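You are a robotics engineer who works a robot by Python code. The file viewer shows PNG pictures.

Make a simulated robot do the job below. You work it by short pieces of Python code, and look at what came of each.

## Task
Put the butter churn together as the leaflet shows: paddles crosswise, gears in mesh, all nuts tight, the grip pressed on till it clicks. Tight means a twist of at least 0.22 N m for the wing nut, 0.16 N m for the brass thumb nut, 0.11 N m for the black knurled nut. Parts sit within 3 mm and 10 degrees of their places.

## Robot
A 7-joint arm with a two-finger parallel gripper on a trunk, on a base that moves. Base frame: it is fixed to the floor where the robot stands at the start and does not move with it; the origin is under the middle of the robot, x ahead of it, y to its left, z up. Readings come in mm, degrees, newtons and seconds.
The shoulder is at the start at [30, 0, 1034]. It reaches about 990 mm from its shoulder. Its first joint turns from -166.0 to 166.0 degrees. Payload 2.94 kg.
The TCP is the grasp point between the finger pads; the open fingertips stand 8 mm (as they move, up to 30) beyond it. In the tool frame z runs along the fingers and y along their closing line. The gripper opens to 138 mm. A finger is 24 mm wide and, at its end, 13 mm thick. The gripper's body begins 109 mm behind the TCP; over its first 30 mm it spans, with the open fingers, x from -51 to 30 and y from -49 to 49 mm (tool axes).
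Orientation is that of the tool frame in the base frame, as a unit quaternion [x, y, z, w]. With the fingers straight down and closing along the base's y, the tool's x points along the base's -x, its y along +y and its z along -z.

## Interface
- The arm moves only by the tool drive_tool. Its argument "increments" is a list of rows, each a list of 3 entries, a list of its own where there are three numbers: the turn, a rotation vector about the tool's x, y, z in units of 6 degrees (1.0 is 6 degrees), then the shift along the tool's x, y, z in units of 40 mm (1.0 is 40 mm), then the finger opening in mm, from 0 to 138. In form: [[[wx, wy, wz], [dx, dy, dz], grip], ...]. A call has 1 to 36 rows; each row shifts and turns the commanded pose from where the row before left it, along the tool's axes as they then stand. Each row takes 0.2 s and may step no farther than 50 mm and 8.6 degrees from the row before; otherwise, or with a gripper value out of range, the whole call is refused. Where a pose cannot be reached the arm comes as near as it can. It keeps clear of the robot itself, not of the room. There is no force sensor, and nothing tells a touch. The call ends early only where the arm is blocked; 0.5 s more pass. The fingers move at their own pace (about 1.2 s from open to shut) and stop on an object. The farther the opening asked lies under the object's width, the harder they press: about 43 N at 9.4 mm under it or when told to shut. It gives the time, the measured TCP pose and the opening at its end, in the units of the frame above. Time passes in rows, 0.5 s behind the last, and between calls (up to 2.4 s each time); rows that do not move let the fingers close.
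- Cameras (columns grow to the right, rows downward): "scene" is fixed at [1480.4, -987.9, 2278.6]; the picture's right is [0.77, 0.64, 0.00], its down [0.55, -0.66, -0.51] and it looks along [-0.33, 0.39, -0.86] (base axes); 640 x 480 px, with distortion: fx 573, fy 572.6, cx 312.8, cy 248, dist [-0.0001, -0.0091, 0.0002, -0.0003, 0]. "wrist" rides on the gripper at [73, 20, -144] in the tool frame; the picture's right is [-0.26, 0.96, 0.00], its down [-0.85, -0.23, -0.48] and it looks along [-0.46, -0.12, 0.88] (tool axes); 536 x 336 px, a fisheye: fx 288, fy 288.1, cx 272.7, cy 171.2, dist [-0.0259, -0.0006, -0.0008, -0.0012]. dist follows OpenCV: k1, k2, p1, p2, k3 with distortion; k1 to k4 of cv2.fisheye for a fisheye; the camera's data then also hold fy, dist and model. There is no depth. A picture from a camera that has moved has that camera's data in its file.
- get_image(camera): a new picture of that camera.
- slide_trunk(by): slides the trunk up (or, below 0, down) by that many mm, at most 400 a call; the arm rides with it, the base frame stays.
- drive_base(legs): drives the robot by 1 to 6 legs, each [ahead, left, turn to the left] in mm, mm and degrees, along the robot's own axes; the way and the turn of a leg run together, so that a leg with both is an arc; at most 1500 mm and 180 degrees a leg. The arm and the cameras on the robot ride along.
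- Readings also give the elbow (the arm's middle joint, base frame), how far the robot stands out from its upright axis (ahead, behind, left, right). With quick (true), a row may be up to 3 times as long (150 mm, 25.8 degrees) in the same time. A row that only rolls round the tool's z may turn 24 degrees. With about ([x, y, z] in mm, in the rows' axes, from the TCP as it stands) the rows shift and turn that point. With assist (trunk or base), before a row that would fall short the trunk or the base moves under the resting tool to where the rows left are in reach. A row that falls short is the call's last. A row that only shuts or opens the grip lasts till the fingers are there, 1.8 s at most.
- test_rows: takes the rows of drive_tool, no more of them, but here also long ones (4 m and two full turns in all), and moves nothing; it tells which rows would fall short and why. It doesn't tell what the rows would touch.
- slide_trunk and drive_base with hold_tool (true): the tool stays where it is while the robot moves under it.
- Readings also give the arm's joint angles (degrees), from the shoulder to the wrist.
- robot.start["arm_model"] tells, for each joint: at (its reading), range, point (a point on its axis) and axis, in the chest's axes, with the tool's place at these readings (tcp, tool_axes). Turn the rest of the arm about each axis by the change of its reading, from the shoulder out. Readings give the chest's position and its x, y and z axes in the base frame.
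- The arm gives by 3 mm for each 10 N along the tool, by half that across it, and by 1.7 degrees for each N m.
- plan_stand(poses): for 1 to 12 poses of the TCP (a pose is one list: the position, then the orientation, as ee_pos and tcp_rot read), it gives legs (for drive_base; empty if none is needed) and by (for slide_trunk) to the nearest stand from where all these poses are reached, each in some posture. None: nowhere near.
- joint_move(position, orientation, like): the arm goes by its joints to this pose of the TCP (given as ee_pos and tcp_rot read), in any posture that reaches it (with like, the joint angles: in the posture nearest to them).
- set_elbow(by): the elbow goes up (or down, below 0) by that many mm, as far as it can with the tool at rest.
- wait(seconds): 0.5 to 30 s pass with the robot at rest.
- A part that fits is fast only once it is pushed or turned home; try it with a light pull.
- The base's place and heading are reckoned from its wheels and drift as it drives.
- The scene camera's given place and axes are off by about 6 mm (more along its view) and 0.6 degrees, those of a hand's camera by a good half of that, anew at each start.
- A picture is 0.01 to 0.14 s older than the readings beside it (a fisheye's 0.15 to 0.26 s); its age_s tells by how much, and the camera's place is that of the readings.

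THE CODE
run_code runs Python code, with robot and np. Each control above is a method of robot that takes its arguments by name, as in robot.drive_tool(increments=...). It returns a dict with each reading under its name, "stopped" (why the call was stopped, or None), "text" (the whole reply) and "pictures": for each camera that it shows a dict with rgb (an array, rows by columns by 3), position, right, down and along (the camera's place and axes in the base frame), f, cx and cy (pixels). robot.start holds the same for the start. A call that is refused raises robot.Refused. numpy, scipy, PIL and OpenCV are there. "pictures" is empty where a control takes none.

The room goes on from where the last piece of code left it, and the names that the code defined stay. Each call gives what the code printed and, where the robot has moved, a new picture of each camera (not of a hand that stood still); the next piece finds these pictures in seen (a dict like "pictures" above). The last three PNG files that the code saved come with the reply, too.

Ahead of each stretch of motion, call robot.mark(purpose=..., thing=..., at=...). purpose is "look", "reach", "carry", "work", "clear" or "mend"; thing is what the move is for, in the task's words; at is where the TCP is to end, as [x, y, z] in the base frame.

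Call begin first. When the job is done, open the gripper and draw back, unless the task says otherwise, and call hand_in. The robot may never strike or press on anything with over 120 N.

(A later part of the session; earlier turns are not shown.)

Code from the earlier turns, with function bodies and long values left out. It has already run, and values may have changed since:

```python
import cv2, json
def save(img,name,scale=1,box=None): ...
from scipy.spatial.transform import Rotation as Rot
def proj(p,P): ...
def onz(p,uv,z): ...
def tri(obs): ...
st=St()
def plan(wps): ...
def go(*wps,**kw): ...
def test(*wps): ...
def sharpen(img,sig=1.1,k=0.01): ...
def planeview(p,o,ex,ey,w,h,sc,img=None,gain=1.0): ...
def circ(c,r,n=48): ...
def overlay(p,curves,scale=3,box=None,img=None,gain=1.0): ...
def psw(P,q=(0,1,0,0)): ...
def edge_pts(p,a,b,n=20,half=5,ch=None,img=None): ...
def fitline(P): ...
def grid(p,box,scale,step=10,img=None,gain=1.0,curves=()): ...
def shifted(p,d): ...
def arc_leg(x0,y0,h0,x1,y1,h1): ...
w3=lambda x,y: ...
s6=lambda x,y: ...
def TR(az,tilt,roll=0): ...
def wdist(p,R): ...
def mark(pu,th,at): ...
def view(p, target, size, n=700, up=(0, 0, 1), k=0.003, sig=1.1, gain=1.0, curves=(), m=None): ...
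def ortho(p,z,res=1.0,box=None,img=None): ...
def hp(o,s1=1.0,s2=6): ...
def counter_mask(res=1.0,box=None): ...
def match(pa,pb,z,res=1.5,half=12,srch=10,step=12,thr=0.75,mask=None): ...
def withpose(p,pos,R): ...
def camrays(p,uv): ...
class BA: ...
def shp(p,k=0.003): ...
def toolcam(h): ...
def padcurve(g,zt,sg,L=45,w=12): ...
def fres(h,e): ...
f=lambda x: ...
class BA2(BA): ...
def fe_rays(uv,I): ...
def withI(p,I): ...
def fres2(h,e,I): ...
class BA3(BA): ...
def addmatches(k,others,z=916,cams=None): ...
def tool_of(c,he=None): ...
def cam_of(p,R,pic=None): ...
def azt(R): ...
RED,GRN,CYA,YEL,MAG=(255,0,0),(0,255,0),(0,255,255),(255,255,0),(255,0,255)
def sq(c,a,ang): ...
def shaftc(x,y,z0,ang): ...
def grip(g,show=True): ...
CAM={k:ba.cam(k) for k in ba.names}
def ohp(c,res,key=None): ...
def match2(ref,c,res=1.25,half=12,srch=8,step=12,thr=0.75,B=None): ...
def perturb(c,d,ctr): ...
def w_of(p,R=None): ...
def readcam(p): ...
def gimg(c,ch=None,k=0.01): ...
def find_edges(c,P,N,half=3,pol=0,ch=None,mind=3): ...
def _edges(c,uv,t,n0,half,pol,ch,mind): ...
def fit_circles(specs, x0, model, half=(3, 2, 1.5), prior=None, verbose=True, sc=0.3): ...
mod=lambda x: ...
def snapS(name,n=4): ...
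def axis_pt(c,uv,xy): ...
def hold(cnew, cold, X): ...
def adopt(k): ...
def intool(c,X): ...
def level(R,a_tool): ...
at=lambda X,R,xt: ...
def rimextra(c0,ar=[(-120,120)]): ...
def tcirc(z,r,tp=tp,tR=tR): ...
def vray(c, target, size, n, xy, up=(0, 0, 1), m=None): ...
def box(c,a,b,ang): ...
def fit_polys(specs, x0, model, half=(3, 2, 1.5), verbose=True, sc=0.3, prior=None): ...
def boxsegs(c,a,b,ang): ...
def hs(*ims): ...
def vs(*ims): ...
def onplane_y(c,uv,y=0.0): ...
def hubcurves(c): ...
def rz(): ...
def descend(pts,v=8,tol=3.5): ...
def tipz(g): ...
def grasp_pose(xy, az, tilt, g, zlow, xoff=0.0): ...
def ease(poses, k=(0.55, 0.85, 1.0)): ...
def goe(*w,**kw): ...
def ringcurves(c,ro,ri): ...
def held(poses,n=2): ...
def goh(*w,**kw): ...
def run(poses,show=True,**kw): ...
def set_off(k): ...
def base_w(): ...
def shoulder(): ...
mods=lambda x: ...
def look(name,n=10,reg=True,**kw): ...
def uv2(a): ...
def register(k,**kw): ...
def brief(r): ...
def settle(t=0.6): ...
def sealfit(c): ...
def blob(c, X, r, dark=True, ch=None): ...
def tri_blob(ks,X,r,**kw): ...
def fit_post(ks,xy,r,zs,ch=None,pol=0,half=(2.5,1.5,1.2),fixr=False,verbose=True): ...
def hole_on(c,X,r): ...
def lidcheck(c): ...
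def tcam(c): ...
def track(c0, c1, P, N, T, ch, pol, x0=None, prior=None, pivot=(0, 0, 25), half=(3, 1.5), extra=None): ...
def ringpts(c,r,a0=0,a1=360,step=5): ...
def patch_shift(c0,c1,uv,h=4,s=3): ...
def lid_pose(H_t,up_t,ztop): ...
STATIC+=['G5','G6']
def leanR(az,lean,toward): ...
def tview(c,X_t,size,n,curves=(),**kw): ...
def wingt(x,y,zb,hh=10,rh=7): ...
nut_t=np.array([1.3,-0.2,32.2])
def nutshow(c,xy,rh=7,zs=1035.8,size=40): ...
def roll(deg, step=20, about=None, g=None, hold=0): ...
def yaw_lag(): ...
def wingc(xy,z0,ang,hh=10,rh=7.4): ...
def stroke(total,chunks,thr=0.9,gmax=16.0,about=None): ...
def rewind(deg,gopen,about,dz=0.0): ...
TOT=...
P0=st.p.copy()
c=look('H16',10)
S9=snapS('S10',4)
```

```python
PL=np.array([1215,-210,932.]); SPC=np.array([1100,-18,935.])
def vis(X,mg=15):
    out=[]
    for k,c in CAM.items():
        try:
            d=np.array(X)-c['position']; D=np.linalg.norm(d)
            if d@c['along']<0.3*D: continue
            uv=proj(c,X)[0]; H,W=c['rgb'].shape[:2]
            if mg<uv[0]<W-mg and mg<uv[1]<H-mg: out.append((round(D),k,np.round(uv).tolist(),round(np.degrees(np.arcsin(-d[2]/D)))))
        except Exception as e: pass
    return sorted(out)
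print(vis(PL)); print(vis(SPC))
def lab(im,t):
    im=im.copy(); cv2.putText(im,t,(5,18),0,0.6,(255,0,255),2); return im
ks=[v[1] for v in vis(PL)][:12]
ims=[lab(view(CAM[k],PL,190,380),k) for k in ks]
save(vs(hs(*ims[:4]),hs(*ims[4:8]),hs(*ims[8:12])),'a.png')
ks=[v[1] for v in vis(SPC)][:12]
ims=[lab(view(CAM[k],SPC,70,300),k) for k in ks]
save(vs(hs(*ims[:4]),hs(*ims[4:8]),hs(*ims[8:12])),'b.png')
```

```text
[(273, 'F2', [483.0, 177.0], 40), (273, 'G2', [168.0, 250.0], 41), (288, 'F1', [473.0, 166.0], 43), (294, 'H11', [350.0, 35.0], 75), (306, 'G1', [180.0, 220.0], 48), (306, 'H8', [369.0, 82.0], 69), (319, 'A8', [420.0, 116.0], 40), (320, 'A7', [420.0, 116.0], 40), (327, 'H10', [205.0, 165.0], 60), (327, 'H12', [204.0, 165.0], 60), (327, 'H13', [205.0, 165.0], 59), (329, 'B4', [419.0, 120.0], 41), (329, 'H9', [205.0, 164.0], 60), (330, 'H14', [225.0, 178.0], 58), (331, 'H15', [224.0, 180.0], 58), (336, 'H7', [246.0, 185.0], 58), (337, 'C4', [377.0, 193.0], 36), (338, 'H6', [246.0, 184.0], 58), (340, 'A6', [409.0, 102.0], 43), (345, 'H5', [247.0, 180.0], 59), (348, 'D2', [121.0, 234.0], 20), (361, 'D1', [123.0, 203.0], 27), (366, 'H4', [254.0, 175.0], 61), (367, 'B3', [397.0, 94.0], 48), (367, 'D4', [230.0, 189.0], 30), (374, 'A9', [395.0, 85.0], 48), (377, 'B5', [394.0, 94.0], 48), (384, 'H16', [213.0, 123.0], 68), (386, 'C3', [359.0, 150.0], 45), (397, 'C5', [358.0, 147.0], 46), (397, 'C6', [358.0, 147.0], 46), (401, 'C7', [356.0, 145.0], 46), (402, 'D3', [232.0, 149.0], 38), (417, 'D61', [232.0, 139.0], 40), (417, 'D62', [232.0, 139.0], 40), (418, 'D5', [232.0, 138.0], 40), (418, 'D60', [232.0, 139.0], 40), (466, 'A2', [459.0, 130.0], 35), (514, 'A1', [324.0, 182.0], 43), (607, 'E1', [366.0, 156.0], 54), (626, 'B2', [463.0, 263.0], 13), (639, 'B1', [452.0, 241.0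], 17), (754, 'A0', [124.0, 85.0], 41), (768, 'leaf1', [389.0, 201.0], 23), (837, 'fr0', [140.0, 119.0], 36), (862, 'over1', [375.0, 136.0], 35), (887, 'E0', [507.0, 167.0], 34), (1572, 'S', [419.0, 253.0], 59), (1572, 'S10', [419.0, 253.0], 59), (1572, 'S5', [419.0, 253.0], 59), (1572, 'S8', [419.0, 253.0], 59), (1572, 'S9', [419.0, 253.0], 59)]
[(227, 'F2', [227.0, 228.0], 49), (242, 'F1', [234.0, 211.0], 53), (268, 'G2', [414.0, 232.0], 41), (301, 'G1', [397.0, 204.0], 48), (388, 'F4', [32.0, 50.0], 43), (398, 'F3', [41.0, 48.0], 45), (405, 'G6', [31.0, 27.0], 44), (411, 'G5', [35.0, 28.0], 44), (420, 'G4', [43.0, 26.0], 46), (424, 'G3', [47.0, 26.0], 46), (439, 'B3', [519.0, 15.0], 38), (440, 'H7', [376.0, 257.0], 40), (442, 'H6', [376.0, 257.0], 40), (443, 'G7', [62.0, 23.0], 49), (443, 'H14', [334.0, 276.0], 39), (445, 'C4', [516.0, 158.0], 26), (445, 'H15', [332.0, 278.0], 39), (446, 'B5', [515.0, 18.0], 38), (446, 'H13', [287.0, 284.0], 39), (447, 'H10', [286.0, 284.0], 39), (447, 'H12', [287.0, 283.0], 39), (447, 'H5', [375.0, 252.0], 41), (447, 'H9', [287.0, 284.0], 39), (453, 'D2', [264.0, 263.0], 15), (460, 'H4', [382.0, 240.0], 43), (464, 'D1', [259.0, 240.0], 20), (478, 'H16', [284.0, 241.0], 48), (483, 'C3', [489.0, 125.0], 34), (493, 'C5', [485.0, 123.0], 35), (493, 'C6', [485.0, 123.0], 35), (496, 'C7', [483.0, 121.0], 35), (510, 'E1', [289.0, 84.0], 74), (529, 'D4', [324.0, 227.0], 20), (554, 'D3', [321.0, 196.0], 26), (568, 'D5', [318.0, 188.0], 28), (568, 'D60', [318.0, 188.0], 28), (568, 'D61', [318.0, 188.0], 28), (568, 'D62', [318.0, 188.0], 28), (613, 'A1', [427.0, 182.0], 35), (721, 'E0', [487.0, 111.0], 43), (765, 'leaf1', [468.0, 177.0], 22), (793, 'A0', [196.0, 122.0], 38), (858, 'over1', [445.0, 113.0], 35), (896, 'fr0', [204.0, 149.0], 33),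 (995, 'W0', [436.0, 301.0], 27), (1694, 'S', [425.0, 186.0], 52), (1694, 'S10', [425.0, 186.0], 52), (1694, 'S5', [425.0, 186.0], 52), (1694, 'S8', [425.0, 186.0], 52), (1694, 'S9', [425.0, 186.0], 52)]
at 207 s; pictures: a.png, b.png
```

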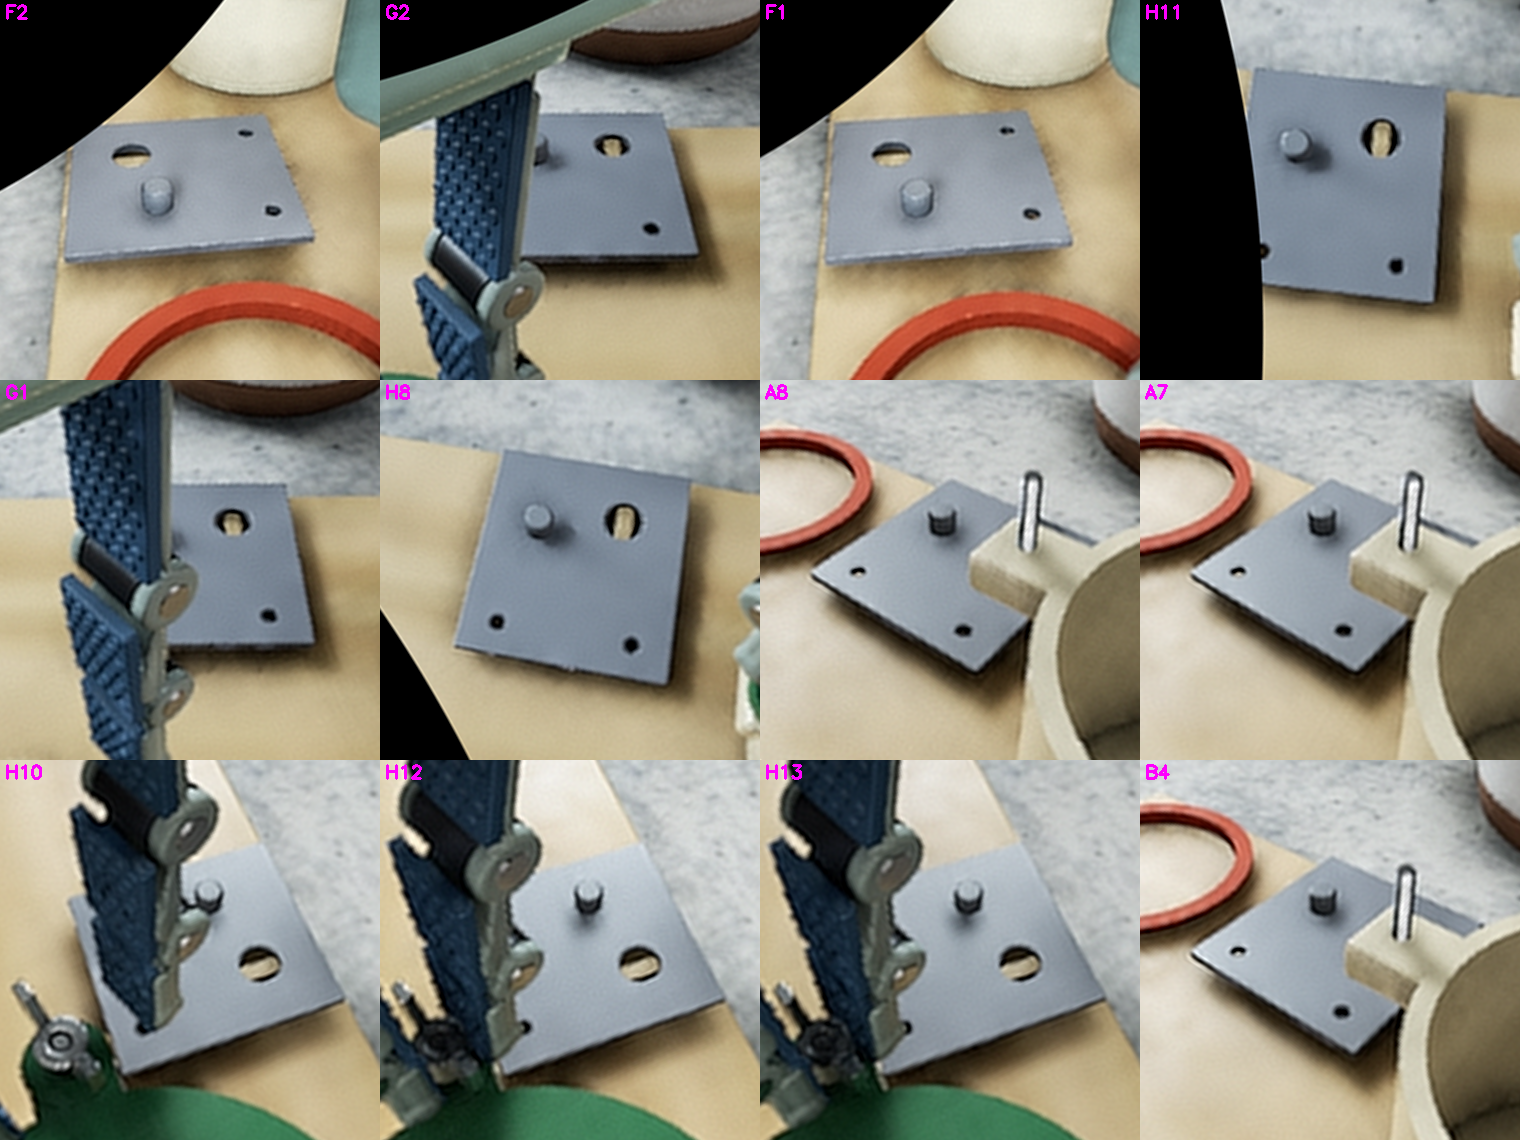

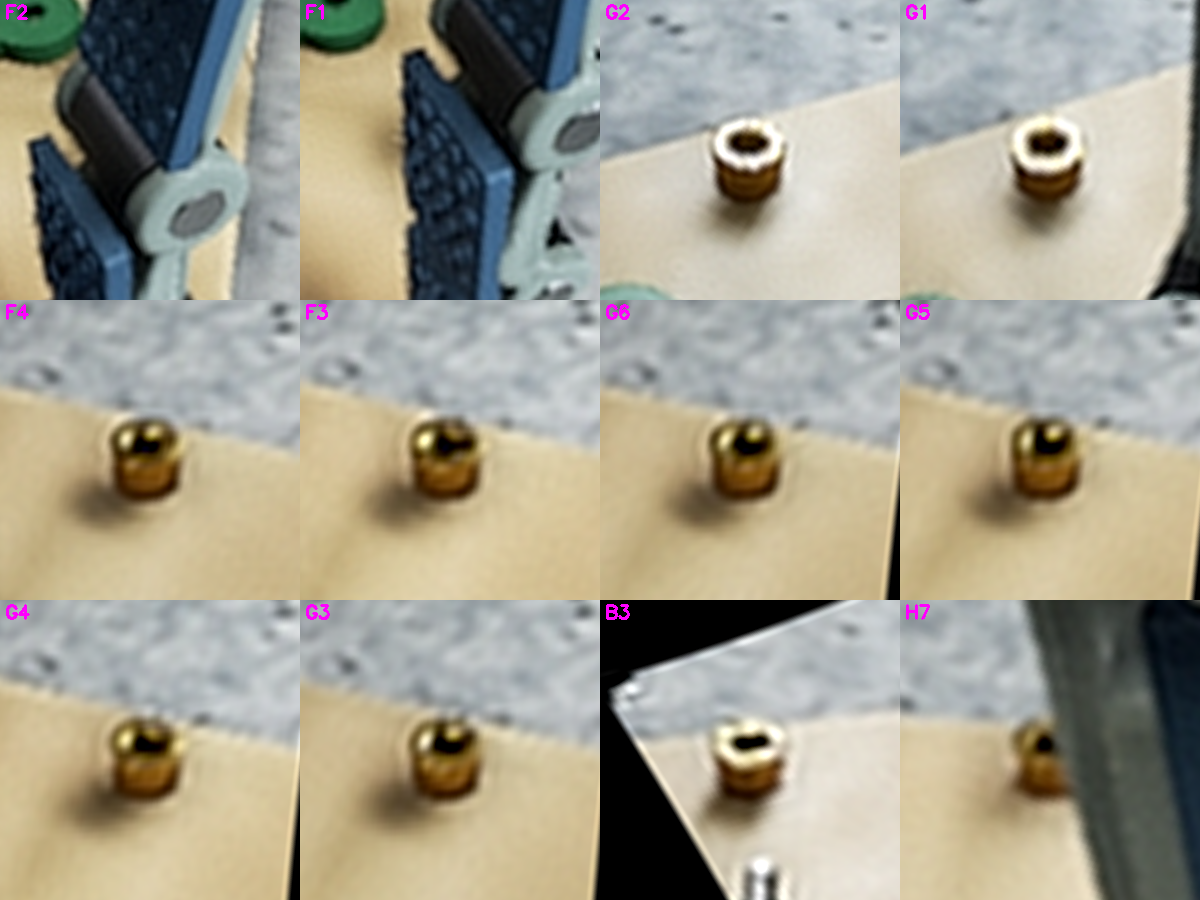

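```python
def vp(k,xy,tgt=PL,size=190,n=380): return (CAM[k],vray(CAM[k],tgt,size,n,xy))
# corners of the top face
obs={'c_xm_yp':[vp('F2',(313,238)),vp('F1',(1071-760,242)),vp('H8',(455-380,646-380)),vp('A8',(812-760,575-380)),vp('B4',(1191-1140,955-760))],
 'c_xm_ym':[vp('F2',(268,115)),vp('G2',(697-380,253)),vp('H11',(1434-1140,301)),vp('H8',(667-380,683-380)),vp('A8',(975-760,670-380)),vp('H12',(503-380,1072-760))],
 'c_xp_yp':[vp('F2',(65,259)),vp('H8',(503-380,451-380)),vp('A8',(950-760,480-380)),vp('H12',(641-380,844-760)),vp('H11',(1256-1140,70))],
 'c_xp_ym':[vp('G2',(661-380,114)),vp('H11',(1445-1140,89)),vp('H8',(690-380,480-380)),vp('H12',(724-380,997-760))],
 'h_yp':[vp('F2',(273,210)),vp('H8',(497-380,622-380)),vp('A8',(858-760,571-380)),vp('B4',(1238-1140,951-760))],
 'h_ym':[vp('F2',(246,133)),vp('G2',(651-380,229)),vp('H11',(1396-1140,266)),vp('H8',(631-380,645-380)),vp('A8',(963-760,630-380))],
 'big':[vp('F2',(131,155)),vp('G2',(612-380,146)),vp('H11',(1382-1140,138)),vp('H8',(623-380,522-380)),vp('H12',(641-380,963-760))],
 'knob':[vp('F2',(156,187)),vp('H11',(1294-1140,142)),vp('H8',(538-380,517-380)),vp('H12',(588-380,890-760)),vp('A8',(942-760,512-380))]}
PT={}
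for k,o in obs.items():
    X,e=tri(o); PT[k]=X; print(k,np.round(X,1),np.round(np.linalg.norm(e,axis=1),2))
ks=['D2','D1','D4','B2','B1','C4','F2','G2']
ims=[lab(view(CAM[k],PL,160,760,m=380),k) for k in ks]
save(vs(hs(*ims[:2]),hs(*ims[2:4]),hs(*ims[4:6])),'a.png')
```

```text
c_xm_yp [1167.5 -162.4  937.2] [0.28 0.2  0.2  0.1  0.45]
c_xm_ym [1162.5 -261.1  939.6] [1.36 0.2  0.95 0.95 0.1  0.51]
c_xp_yp [1274.8 -166.9  937.9] [0.42 0.45 0.28 0.14 1.02]
c_xp_ym [1270.2 -265.4  938.7] [0.2  0.14 0.1  0.28]
h_yp [1181.  -180.4  939.5] [0.22 0.22 0.14 0.14]
h_ym [1178.3 -243.9  939.4] [0.   0.28 0.36 0.41 0.1 ]
big [1241.8 -234.1  938.7] [0.32 0.45 0.5  0.51 0.63]
knob [1232.7 -192.1  950.2] [0.54 0.32 0.28 0.36 0.42]
at 207 s; pictures: a.png
```

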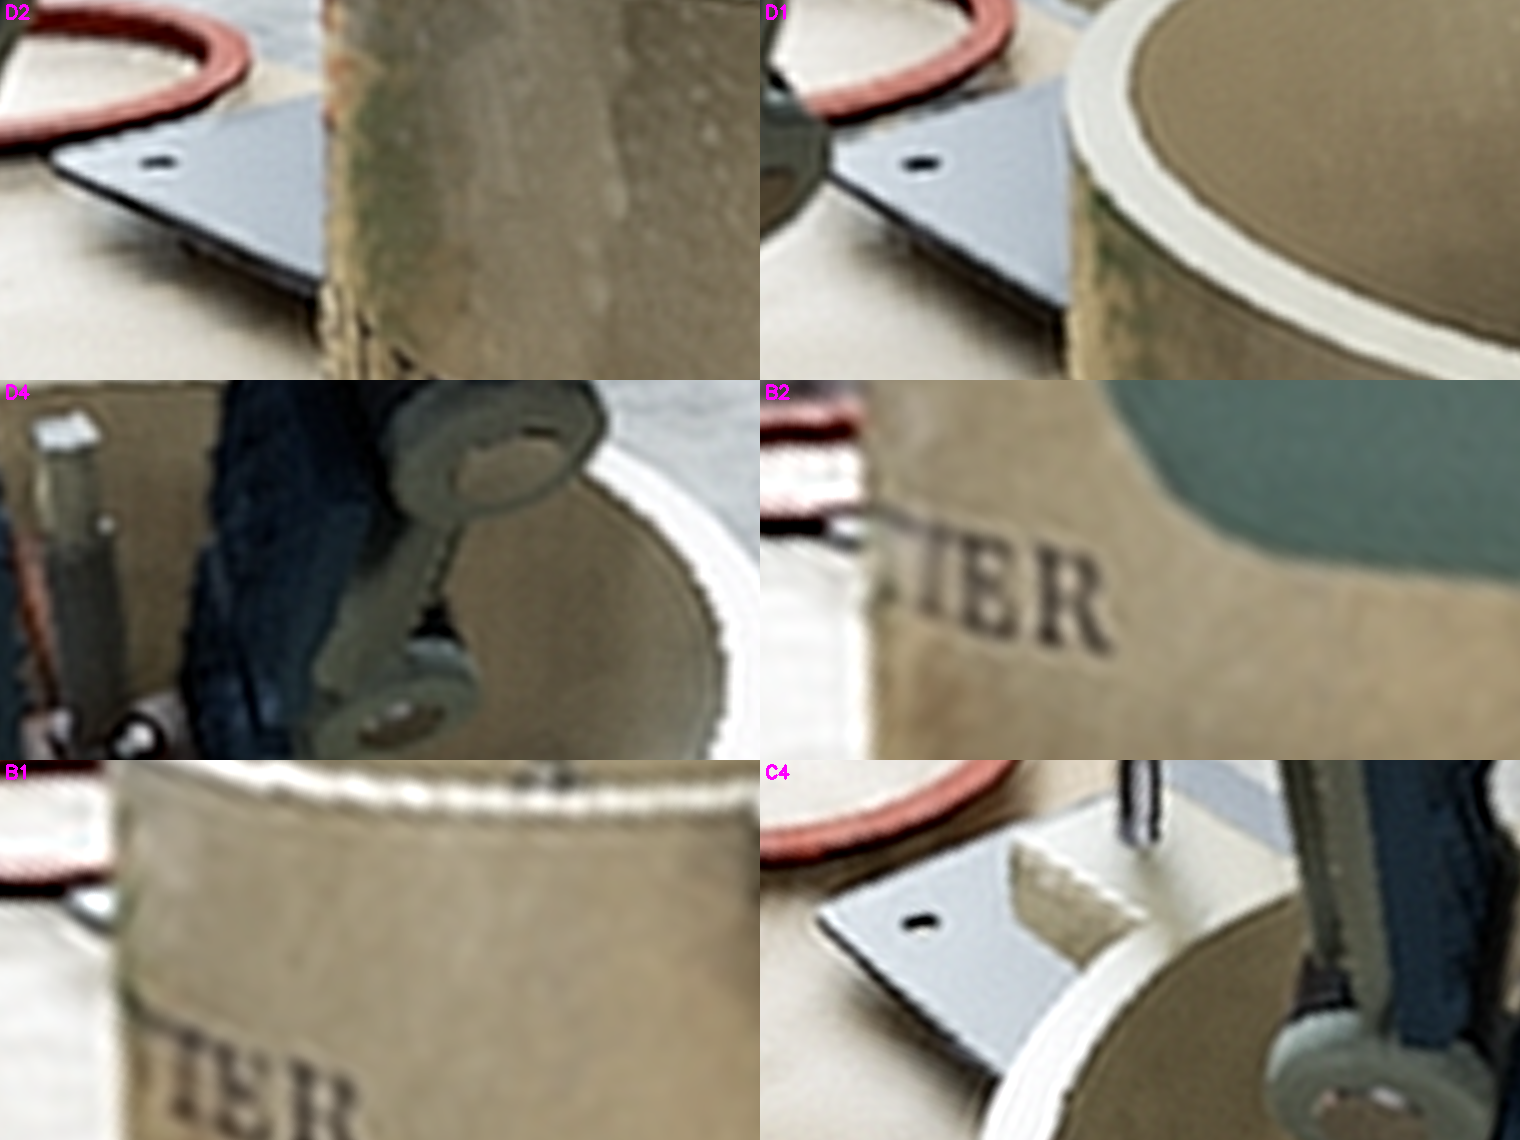

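```python
o=[vp('G2',(748-600,143),SPC,70,300),vp('G1',(1047-900,143),SPC,70,300),vp('F4',(146,444-300),SPC,70,300),vp('G4',(147,744-600),SPC,70,300),vp('B3',(749-600,743-600),SPC,70,300)]
X,e=tri(o); print(X,np.round(np.linalg.norm(e,axis=1),2)); SPC=X
cur=[(circ(X,8),GRN),(circ([X[0],X[1],927],8),GRN)]
save(hs(*[lab(view(CAM[k],X-[0,0,5],50,380,curves=cur),k) for k in ['G2','F4','B3','H16']]),'a.png')
am=robot.start['arm_model']; print(am)
print(st.last['joint angles'], shoulder(), st.last['elbow'] if 'elbow' in st.last else list(st.last.keys()))
S=CAM['S10']
for uv in [(400,597),(618,408),(307,512),(428,660),(600,827),(962,440)]:
    print(uv,np.round(onz(S,np.array(uv)/2-0.25,913.6),0),np.round(onz(S,np.array(uv)/2-0.25,927),0))
```

```text
[1099.5   -18.32  937.27] [0.14 0.45 0.22 0.1  0.22]
{'at': [52.83, 24.69, 9.56, 42.81, -4.31, 112.74, -45.78], 'range': [[-164.0, 164.0], [-84.0, 118.0], [-147.0, 147.0], [2.0, 147.0], [-164.0, 164.0], [-115.0, 115.0], [-172.0, 172.0]], 'point': [[30.0, 0.0, -140.0], [30.0, 0.0, 0.0], [57.3, -36.0, 98.1], [143.9, -140.8, 313.0], [204.9, -207.2, 387.7], [357.9, -364.6, 479.8], [357.9, -364.6, 409.8]], 'axis': [[0.0, 0.0, -1.0], [0.7969, 0.6041, 0.0], [0.2524, -0.3329, 0.9086], [0.6946, 0.716, 0.0694], [0.6429, -0.6612, 0.3866], [0.7169, 0.6972, 0.0], [0.0001, -0.0001, -1.0]], 'slides': [False, False, False, False, False, False, False], 'tcp': [357.9, -364.6, 207.8], 'tool_axes': [[-1.0, 0.0004, -0.0001], [0.0004, 1.0, -0.0001], [0.0001, -0.0001, -1.0]]}
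[-16.6, 41.7, -16.9, 66.1, 11.5, 73.6, 158.3] [1091.66  342.15 1232.6 ] [1150.3, 75.6, 1478.4]
(400, 597) [ 859. -686.  914.] [ 866. -689.  927.]
(618, 408) [ 879. -275.  914.] [ 885. -282.  927.]
(307, 512) [ 672. -681.  914.] [ 680. -684.  927.]
(428, 660) [ 950. -724.  914.] [ 955. -726.  927.]
(600, 827) [1253. -738.  914.] [1255. -741.  927.]
(962, 440) [1282.    3.  914.] [1284.   -6.  927.]
at 207 s; pictures: a.png
```

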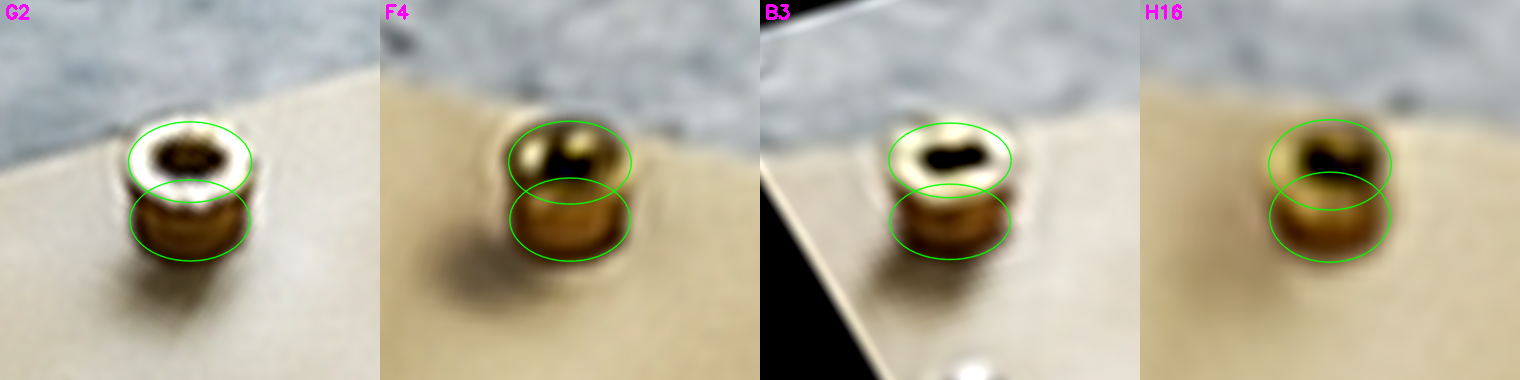

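```python
adopt('H16')
R1=TR(180,0); P1=np.array([1099.5,-18.3,985.])
w=[dict(p=[1112,-90,1075],R=TR(160,0),g=36),dict(p=P1+[0,-6,20],R=R1),dict(p=P1,v=20)]
print(wdist(P1,R1), len(plan(w)))
if test(*w,dict(p=P1-[0,0,26])):
    mark('reach','brass spacer',[1099.5,-18.3,960]); go(*w); settle(0.5); look('I1'); c=CAM['I1']; print(tool_of(c)[0],azt(tool_of(c)[1]))
    cur=[(circ(SPC+[0,0,.7],8),GRN),(circ([SPC[0],SPC[1],927],8),GRN)]
    save(view(c,SPC,70,600,curves=cur),'a.png')
```

```text
361.3567453654331 12
every row is in reach
t 209.8 pos [1103.6  -14.1  989.8] err [4.1 4.2 4.8] rot err [ 0.23 -0.23  0.2 ] gap 35.7 J [-7.5, 22.1, -4.1, 130.1, 3.7, 28.2, 88.1] stop None
I1 n 452 med px 0.28 tool [1100.97  -17.81  989.88] [179.91  -0.26  -0.23] d [-0.01 -0.   -0.38 -0.61 -2.42  1.21] sd [0.04 0.1  0.04 0.14 0.21 0.37] vs cmd 
   true - cmd [1.47 0.49 4.88] [ 0.23 -0.26 -0.09]
[1100.97  -17.81  989.88] [179.91  -0.26  -0.23]
at 210 s; pictures: scene, wrist, a.png
```

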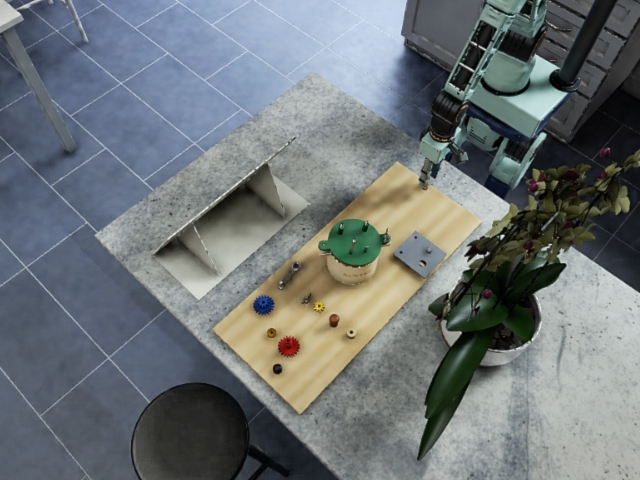

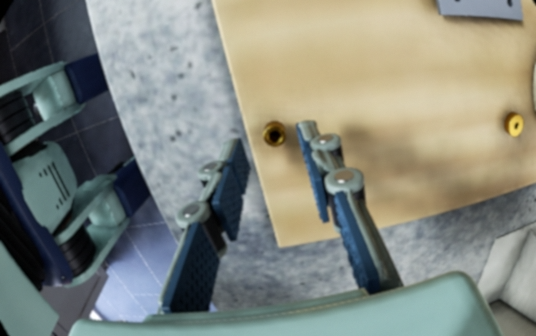

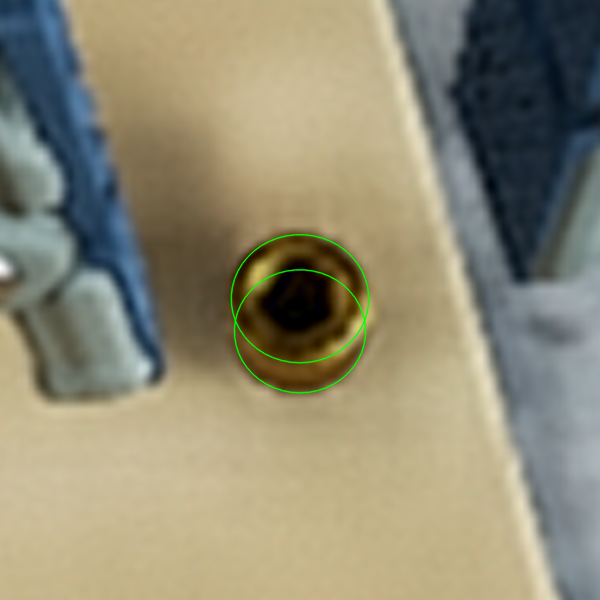

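```python
adopt('I1')
go(dict(p=[1099.5,-18.3,966],R=R1,v=25),dict(p=[1099.5,-18.3,959.5],v=10),show=False); grip(0)
zg=w_of(st.mp)[2]
R2=TR(310,0); STG=np.array([990,-288,959.5])
w=[dict(p=[1099,-22,985],v=25),dict(p=[1020,-215,1010],R=TR(275,0)),dict(p=STG+[1,4,28],R=R2),dict(p=STG+[0,0,12],v=16)]
print(wdist(STG,R2))
if 11<st.gap<17 and test(*w):
    mark('carry','brass spacer',STG); go(*w); settle(0.5); look('I2'); c=CAM['I2']; print(tool_of(c)[0],azt(tool_of(c)[1]))
    save(tview(c,[0,0,27],70,600,curves=[(circ([0,0,21.5],8),GRN),(circ([0,0,32.5],8),GRN)]),'a.png')
```

```text
t 211.8 pos [1101.5  -17.3  958.6] err [ 2.   1.  -0.9] rot err [-0.12  0.23  0.2 ] gap 16.8 J [-7.5, 26.8, -4.0, 130.2, 4.2, 23.0, 87.8] stop None
638.294765428276
every row is in reach
t 216.5 pos [ 994.8 -287.7  970. ] err [ 4.8  0.3 -1.5] rot err [-0.05 -0.1   0.42] gap 16.8 J [19.2, 59.9, 24.3, 64.0, -23.9, 60.6, -36.5] stop None
I2 n 147 med px 0.23 tool [ 990.14 -287.74  970.64] [-49.92   0.14   0.12] d [-0.02 -0.09 -0.29 -2.89 -0.63  0.29] sd [0.11 0.1  0.04 0.25 0.18 0.49] vs cmd 
   true - cmd [ 0.14  0.26 -0.86] [-0.02 -0.18  0.08]
[ 990.14 -287.74  970.64] [-49.92   0.14   0.12]
at 217 s; pictures: scene, wrist, a.png
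```

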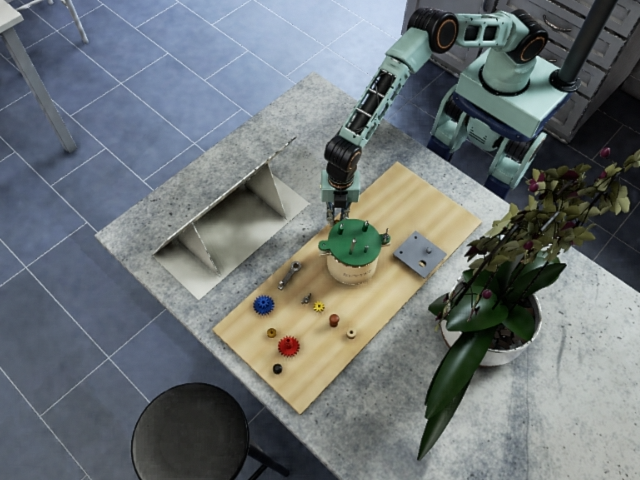

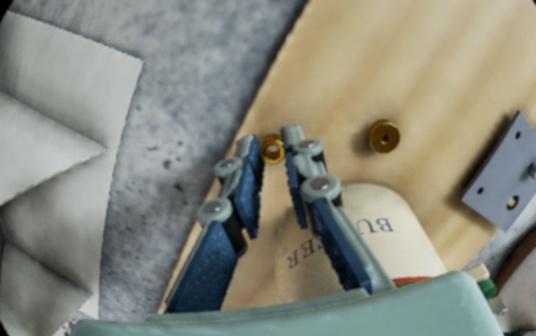

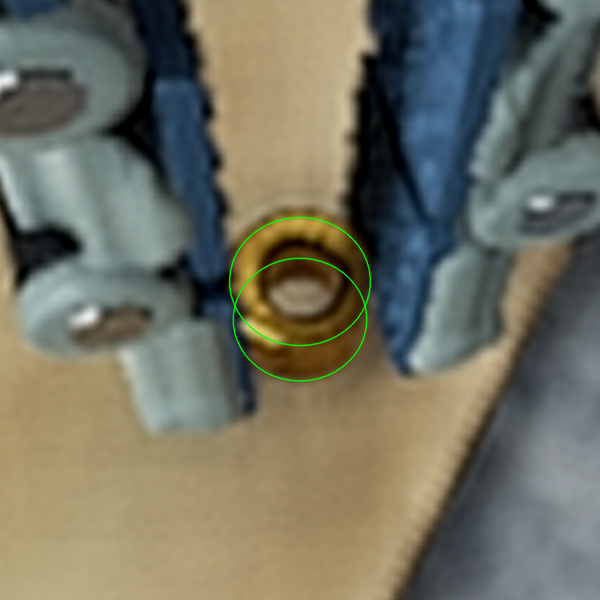

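```python
KN=PT['knob']
cur=[(circ([KN[0],KN[1],z],70),GRN) for z in (1080,1180,1280,1380)]+[(np.array([KN,KN+[0,0,450]]),RED)]
ims=[lab(view(CAM[k],[1300,-200,1150],700,500,curves=cur),k) for k in ['E1','E0','over1','leaf1','H16','S10']]
save(vs(hs(*ims[:3]),hs(*ims[3:])),'a.png')
for k in ['E1','E0','over1','leaf1','H16']: print(k,np.round(CAM[k]['position']))
```

```text
E1 [1102.  126. 1424.]
E0 [ 660.  277. 1424.]
over1 [ 556. -466. 1425.]
leaf1 [ 554. -467. 1227.]
H16 [1147. -337. 1288.]
at 217 s; pictures: a.png
```

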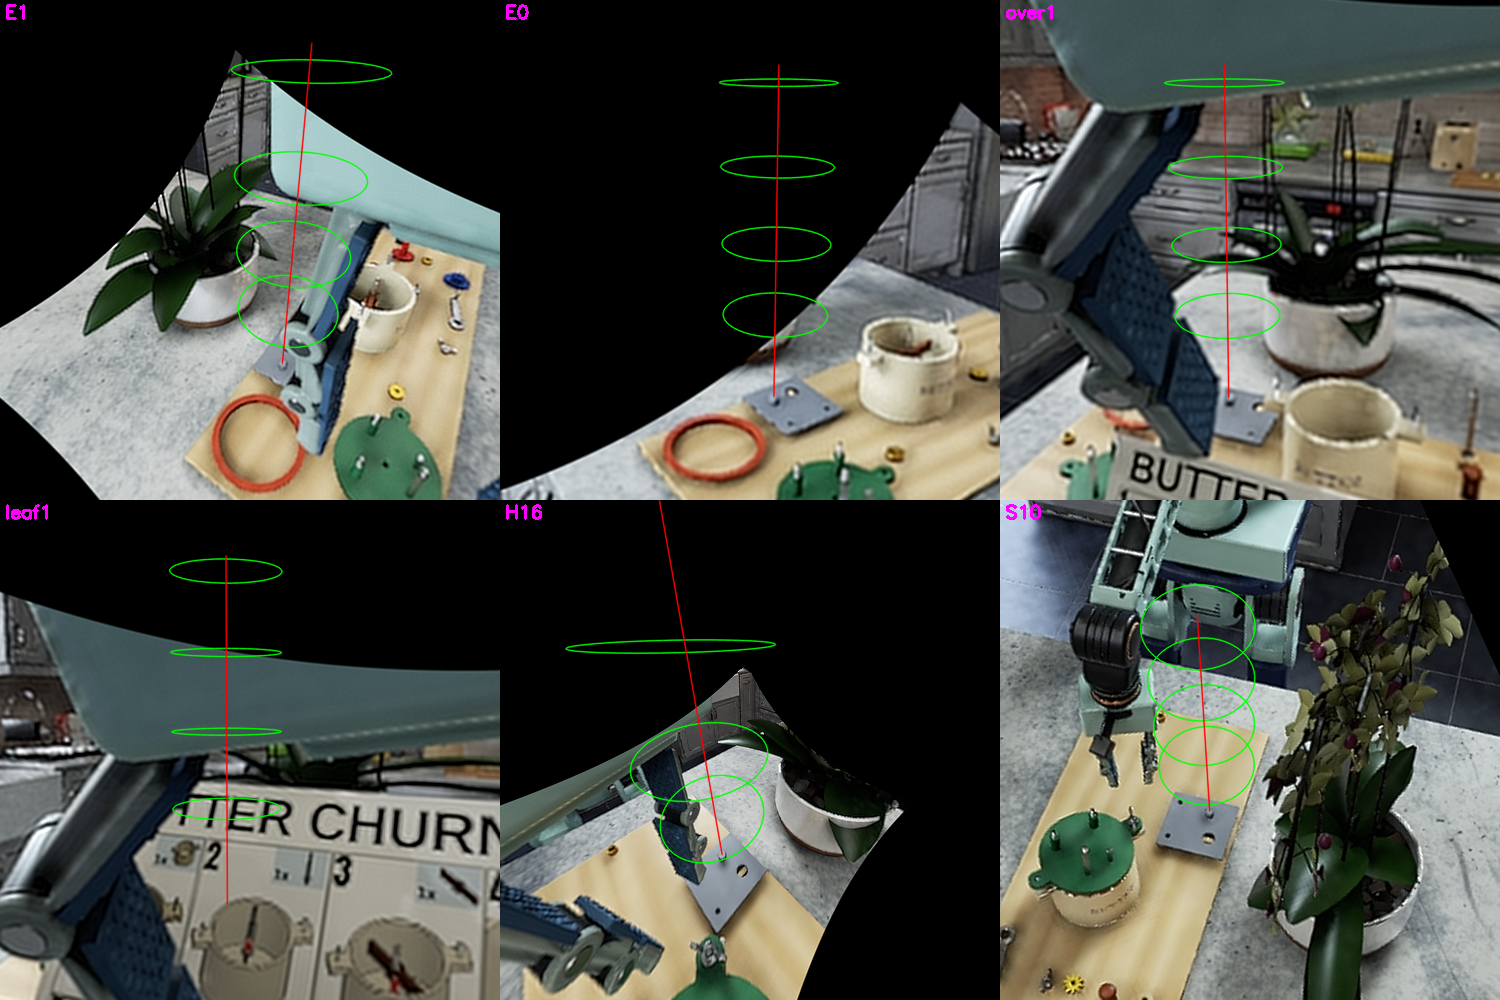

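```python
adopt('I2')
go(dict(p=[990,-288,963],R=R2,v=10),dict(p=[990,-288,959.3],v=4),show=False); print('lag',w_of(st.mp)-st.p)
mark('clear','brass spacer',[990,-288,990]); grip(32,False)
R3=TR(315,0); H=np.array([KN[0],KN[1],992.])
w=[dict(p=[990,-287,985],v=26),dict(p=[1050,-205,1008],R=R3,g=34),dict(p=[1170,-178,1012]),dict(p=H+[-6,1,8]),dict(p=H,v=12)]
if test(*w):
    mark('reach','grey plate',[KN[0],KN[1],971]); go(*w); settle(0.5); look('I3'); c=CAM['I3']; print(tool_of(c)[0],azt(tool_of(c)[1]))
    cur=[(circ(KN,6.5),GRN),(circ([KN[0],KN[1],939],6.5),GRN),(np.array([PT[k] for k in ['c_xm_yp','c_xm_ym','c_xp_ym','c_xp_yp','c_xm_yp']]),RED)]+[(circ(PT[k],r),RED) for k,r in [('h_yp',3.5),('h_ym',3.5),('big',9.5)]]
    save(view(c,KN,170,900,curves=cur),'a.png')
```

```text
lag [ 3.25 -0.7  -1.1 ]
every row is in reach
t 220.7 pos [1235.4 -192.7  988.8] err [ 2.7 -0.5 -3.2] rot err [0.23 0.28 0.34] gap 33.6 J [1.3, 47.2, 27.5, 88.0, -25.8, 51.6, -12.3] stop None
I3 n 399 med px 0.31 tool [1232.52 -195.1   988.01] [-44.91  -0.26   0.14] d [-0.01 -0.18 -0.38 -2.54 -1.99  0.02] sd [0.06 0.04 0.04 0.11 0.23 0.19] vs cmd 
   true - cmd [-0.19 -2.98 -3.99] [0.28 0.08 0.09]
[1232.52 -195.1   988.01] [-44.91  -0.26   0.14]
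at 221 s; pictures: scene, wrist, a.png
```

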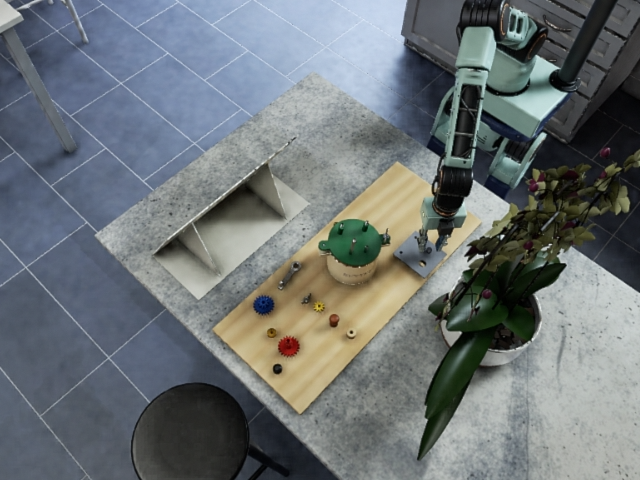

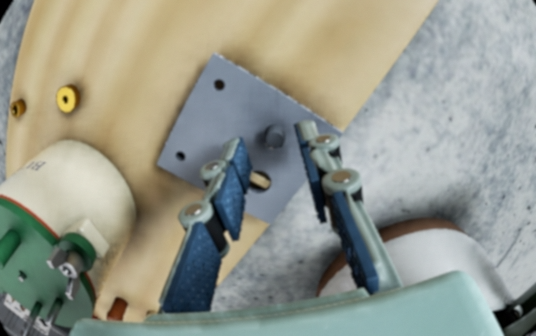

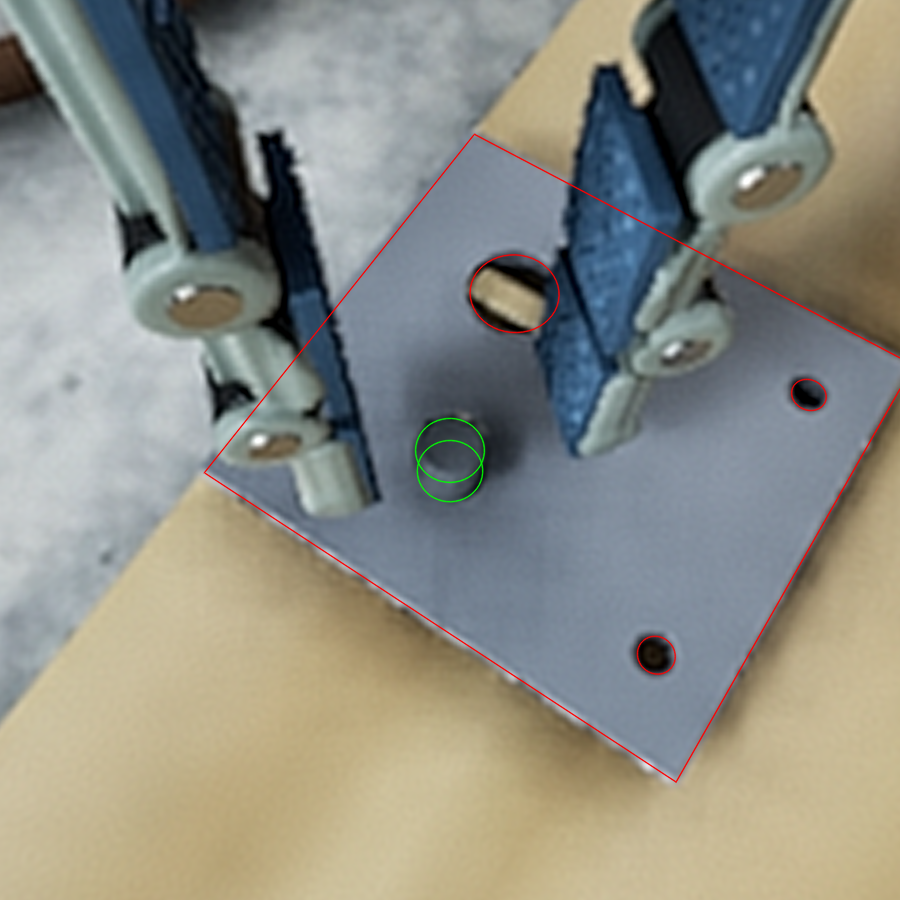

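```python
adopt('I3')
G=np.array([KN[0],KN[1],970.3])
go(dict(p=G+[0,0,5],R=R3,v=14),dict(p=G,v=6),show=False); print('lag',w_of(st.mp)-st.p); grip(0)
if 9<st.gap<17:
    mark('carry','grey plate',[1225,-640,975])
    go(dict(p=G+[0,0,8],v=8),dict(p=G+[-8,12,45],v=25)); settle(0.5); look('I4'); c=CAM['I4']; print(tool_of(c)[0],azt(tool_of(c)[1]))
    PTt={k:R3.inv().apply(v-G) for k,v in PT.items()}
    def platec(P): return [(np.array([P[k] for k in ['c_xm_yp','c_xm_ym','c_xp_ym','c_xp_yp','c_xm_yp']]),RED)]+[(circ(P[k],r),RED) for k,r in [('h_yp',3.5),('h_ym',3.5),('big',9.5),('knob',6.5)]]
    save(tview(c,[0,-20,30],170,900,curves=platec(PTt)),'a.png')
```

```text
lag [3.63 4.58 1.6 ]
t 222.8 pos [1236.3 -187.9  972.3] err [3.6 4.2 2. ] rot err [-0.32  0.13  0.45] gap 14.7 J [0.9, 47.8, 26.6, 89.9, -26.7, 48.5, -11.4] stop None
t 223.9 pos [1226.9 -176.5 1015.5] err [2.2 3.7 0.2] rot err [-0.17  0.19  0.45] gap 14.7 J [3.1, 41.9, 28.5, 92.5, -24.2, 51.6, -13.1] stop None
I4 n 568 med px 0.28 tool [1225.27 -179.02 1016.26] [-44.9    0.04  -0.22] d [-0.06 -0.15 -0.39 -1.58 -1.97  0.6 ] sd [0.03 0.02 0.02 0.11 0.12 0.07] vs cmd 
   true - cmd [0.56 1.11 0.96] [-0.18  0.12  0.1 ]
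[1225.27 -179.02 1016.26] [-44.9    0.04  -0.22]
at 224 s; pictures: scene, wrist, a.png
```

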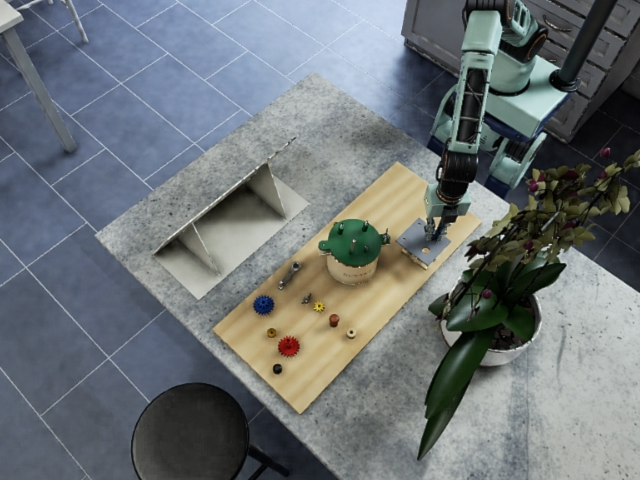

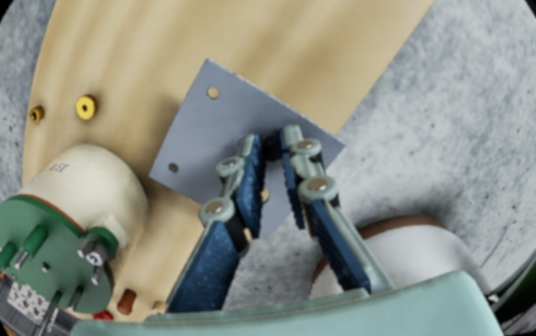

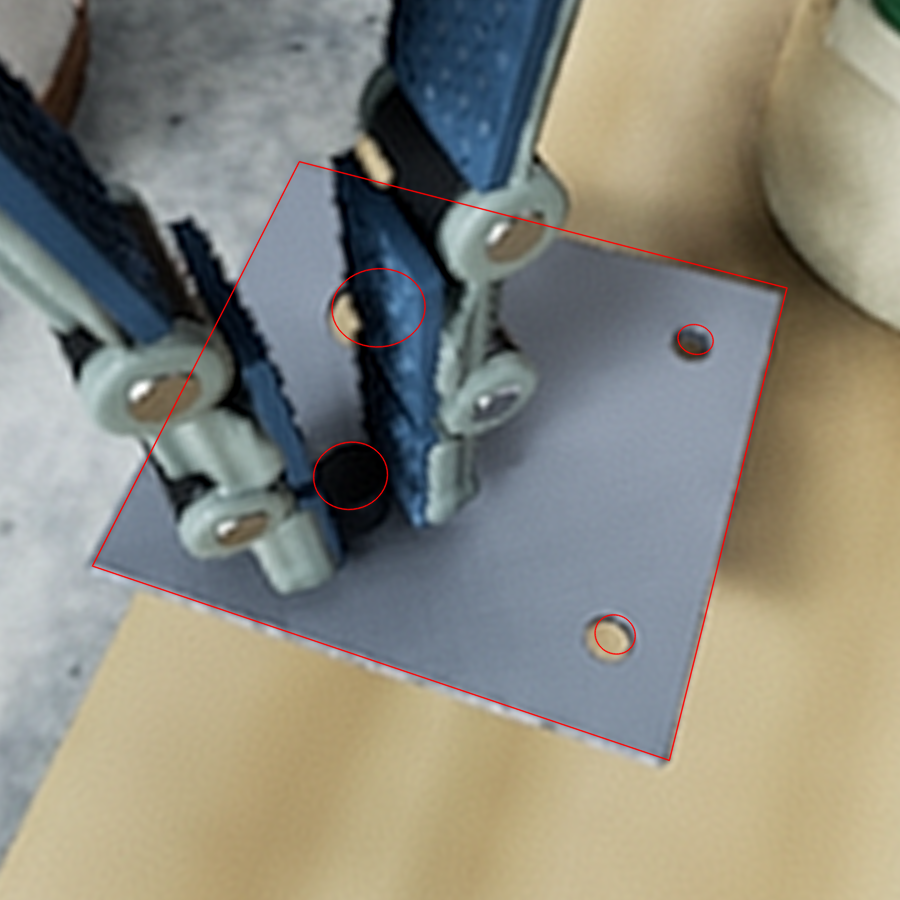

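```python
print(st.last['text'])
print(base_w())
for k in ['A1','A2','C7','D3','D62','E0','E1','fr0','A0']:
    c=CAM[k]; print(k,np.round(tool_of(c)[0]),azt(tool_of(c)[1]),c.get('J'))
ims=[lab(CAM[k]['rgb'],k) for k in ['fr0','A0','A1','A2','E0','E1']]
save(vs(hs(*ims[:3]),hs(*ims[3:])),'a.png')
save(hs(CAM['S5']['rgb'],CAM['S9']['rgb']),'b.png',1.3)
```

```text
clock: 224.4
ee_pos: [1221.9, -190.8, 1015.3]
tcp_rot: [0.39, 0.921, -0.003, -0.001]
finger_gap: 14.7
joint angles: [3.1, 42.0, 28.4, 92.5, -24.3, 51.6, -13.0]
elbow: [1082.1, 69.6, 1479.7]
trunk travel left (down, up): [-453.0, 1.0]
robot x, y, heading: [1099.6, 366.3, -93.3]
stands out: [600.0, 283.0, 283.0, 283.0]
chest position: [1100.7, 361.6, 1233.3]
chest axes: [[-0.059, -0.9983, -0.0001], [0.9983, -0.059, 0.0], [0.0, -0.0001, 1.0]]
(np.float64(1091.392119062319), np.float64(377.5992936966007), -91.9508193245194)
A1 [1076. -441. 1163.] [49.87 14.59  0.41] [41.7, 38.9, 0.7, 67.4, 3.4, 59.4, -13.8]
A2 [1179. -525. 1087.] [27.87 20.12  0.07] [47.0, 46.0, -6.2, 69.3, 6.1, 44.7, -3.1]
C7 [1134. -373. 1104.] [33.01 16.14  0.2 ] [35.3, 60.2, -7.7, 38.6, 5.3, 65.6, 5.9]
D3 [1144. -380. 1088.] [92.33 29.25 -0.12] [54.7, 64.8, 20.5, 37.9, 7.6, 64.5, -64.2]
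D62 [1146. -384. 1110.] [92.89 29.16 -0.04] [54.7, 64.4, 20.4, 35.0, 7.7, 68.0, -64.1]
E0 [ 639.  191. 1286.] [-90.74   4.98   0.27] [-14.1, -17.6, -11.0, 117.6, -3.5, 74.7, 3.9]
E1 [1080.   41. 1286.] [-91.84   4.99   0.27] [-14.1, -17.6, -11.0, 117.6, -3.5, 74.7, 3.9]
fr0 [ 745. -521. 1342.] [87.83 30.87 -7.84] [35.1, -0.9, 16.6, 99.8, 10.1, 50.8, -33.8]
A0 [ 780. -393. 1342.] [87.64 30.9  -7.85] [35.1, -0.9, 16.6, 99.9, 10.1, 50.8, -33.8]
at 224 s; pictures: a.png, b.png
```

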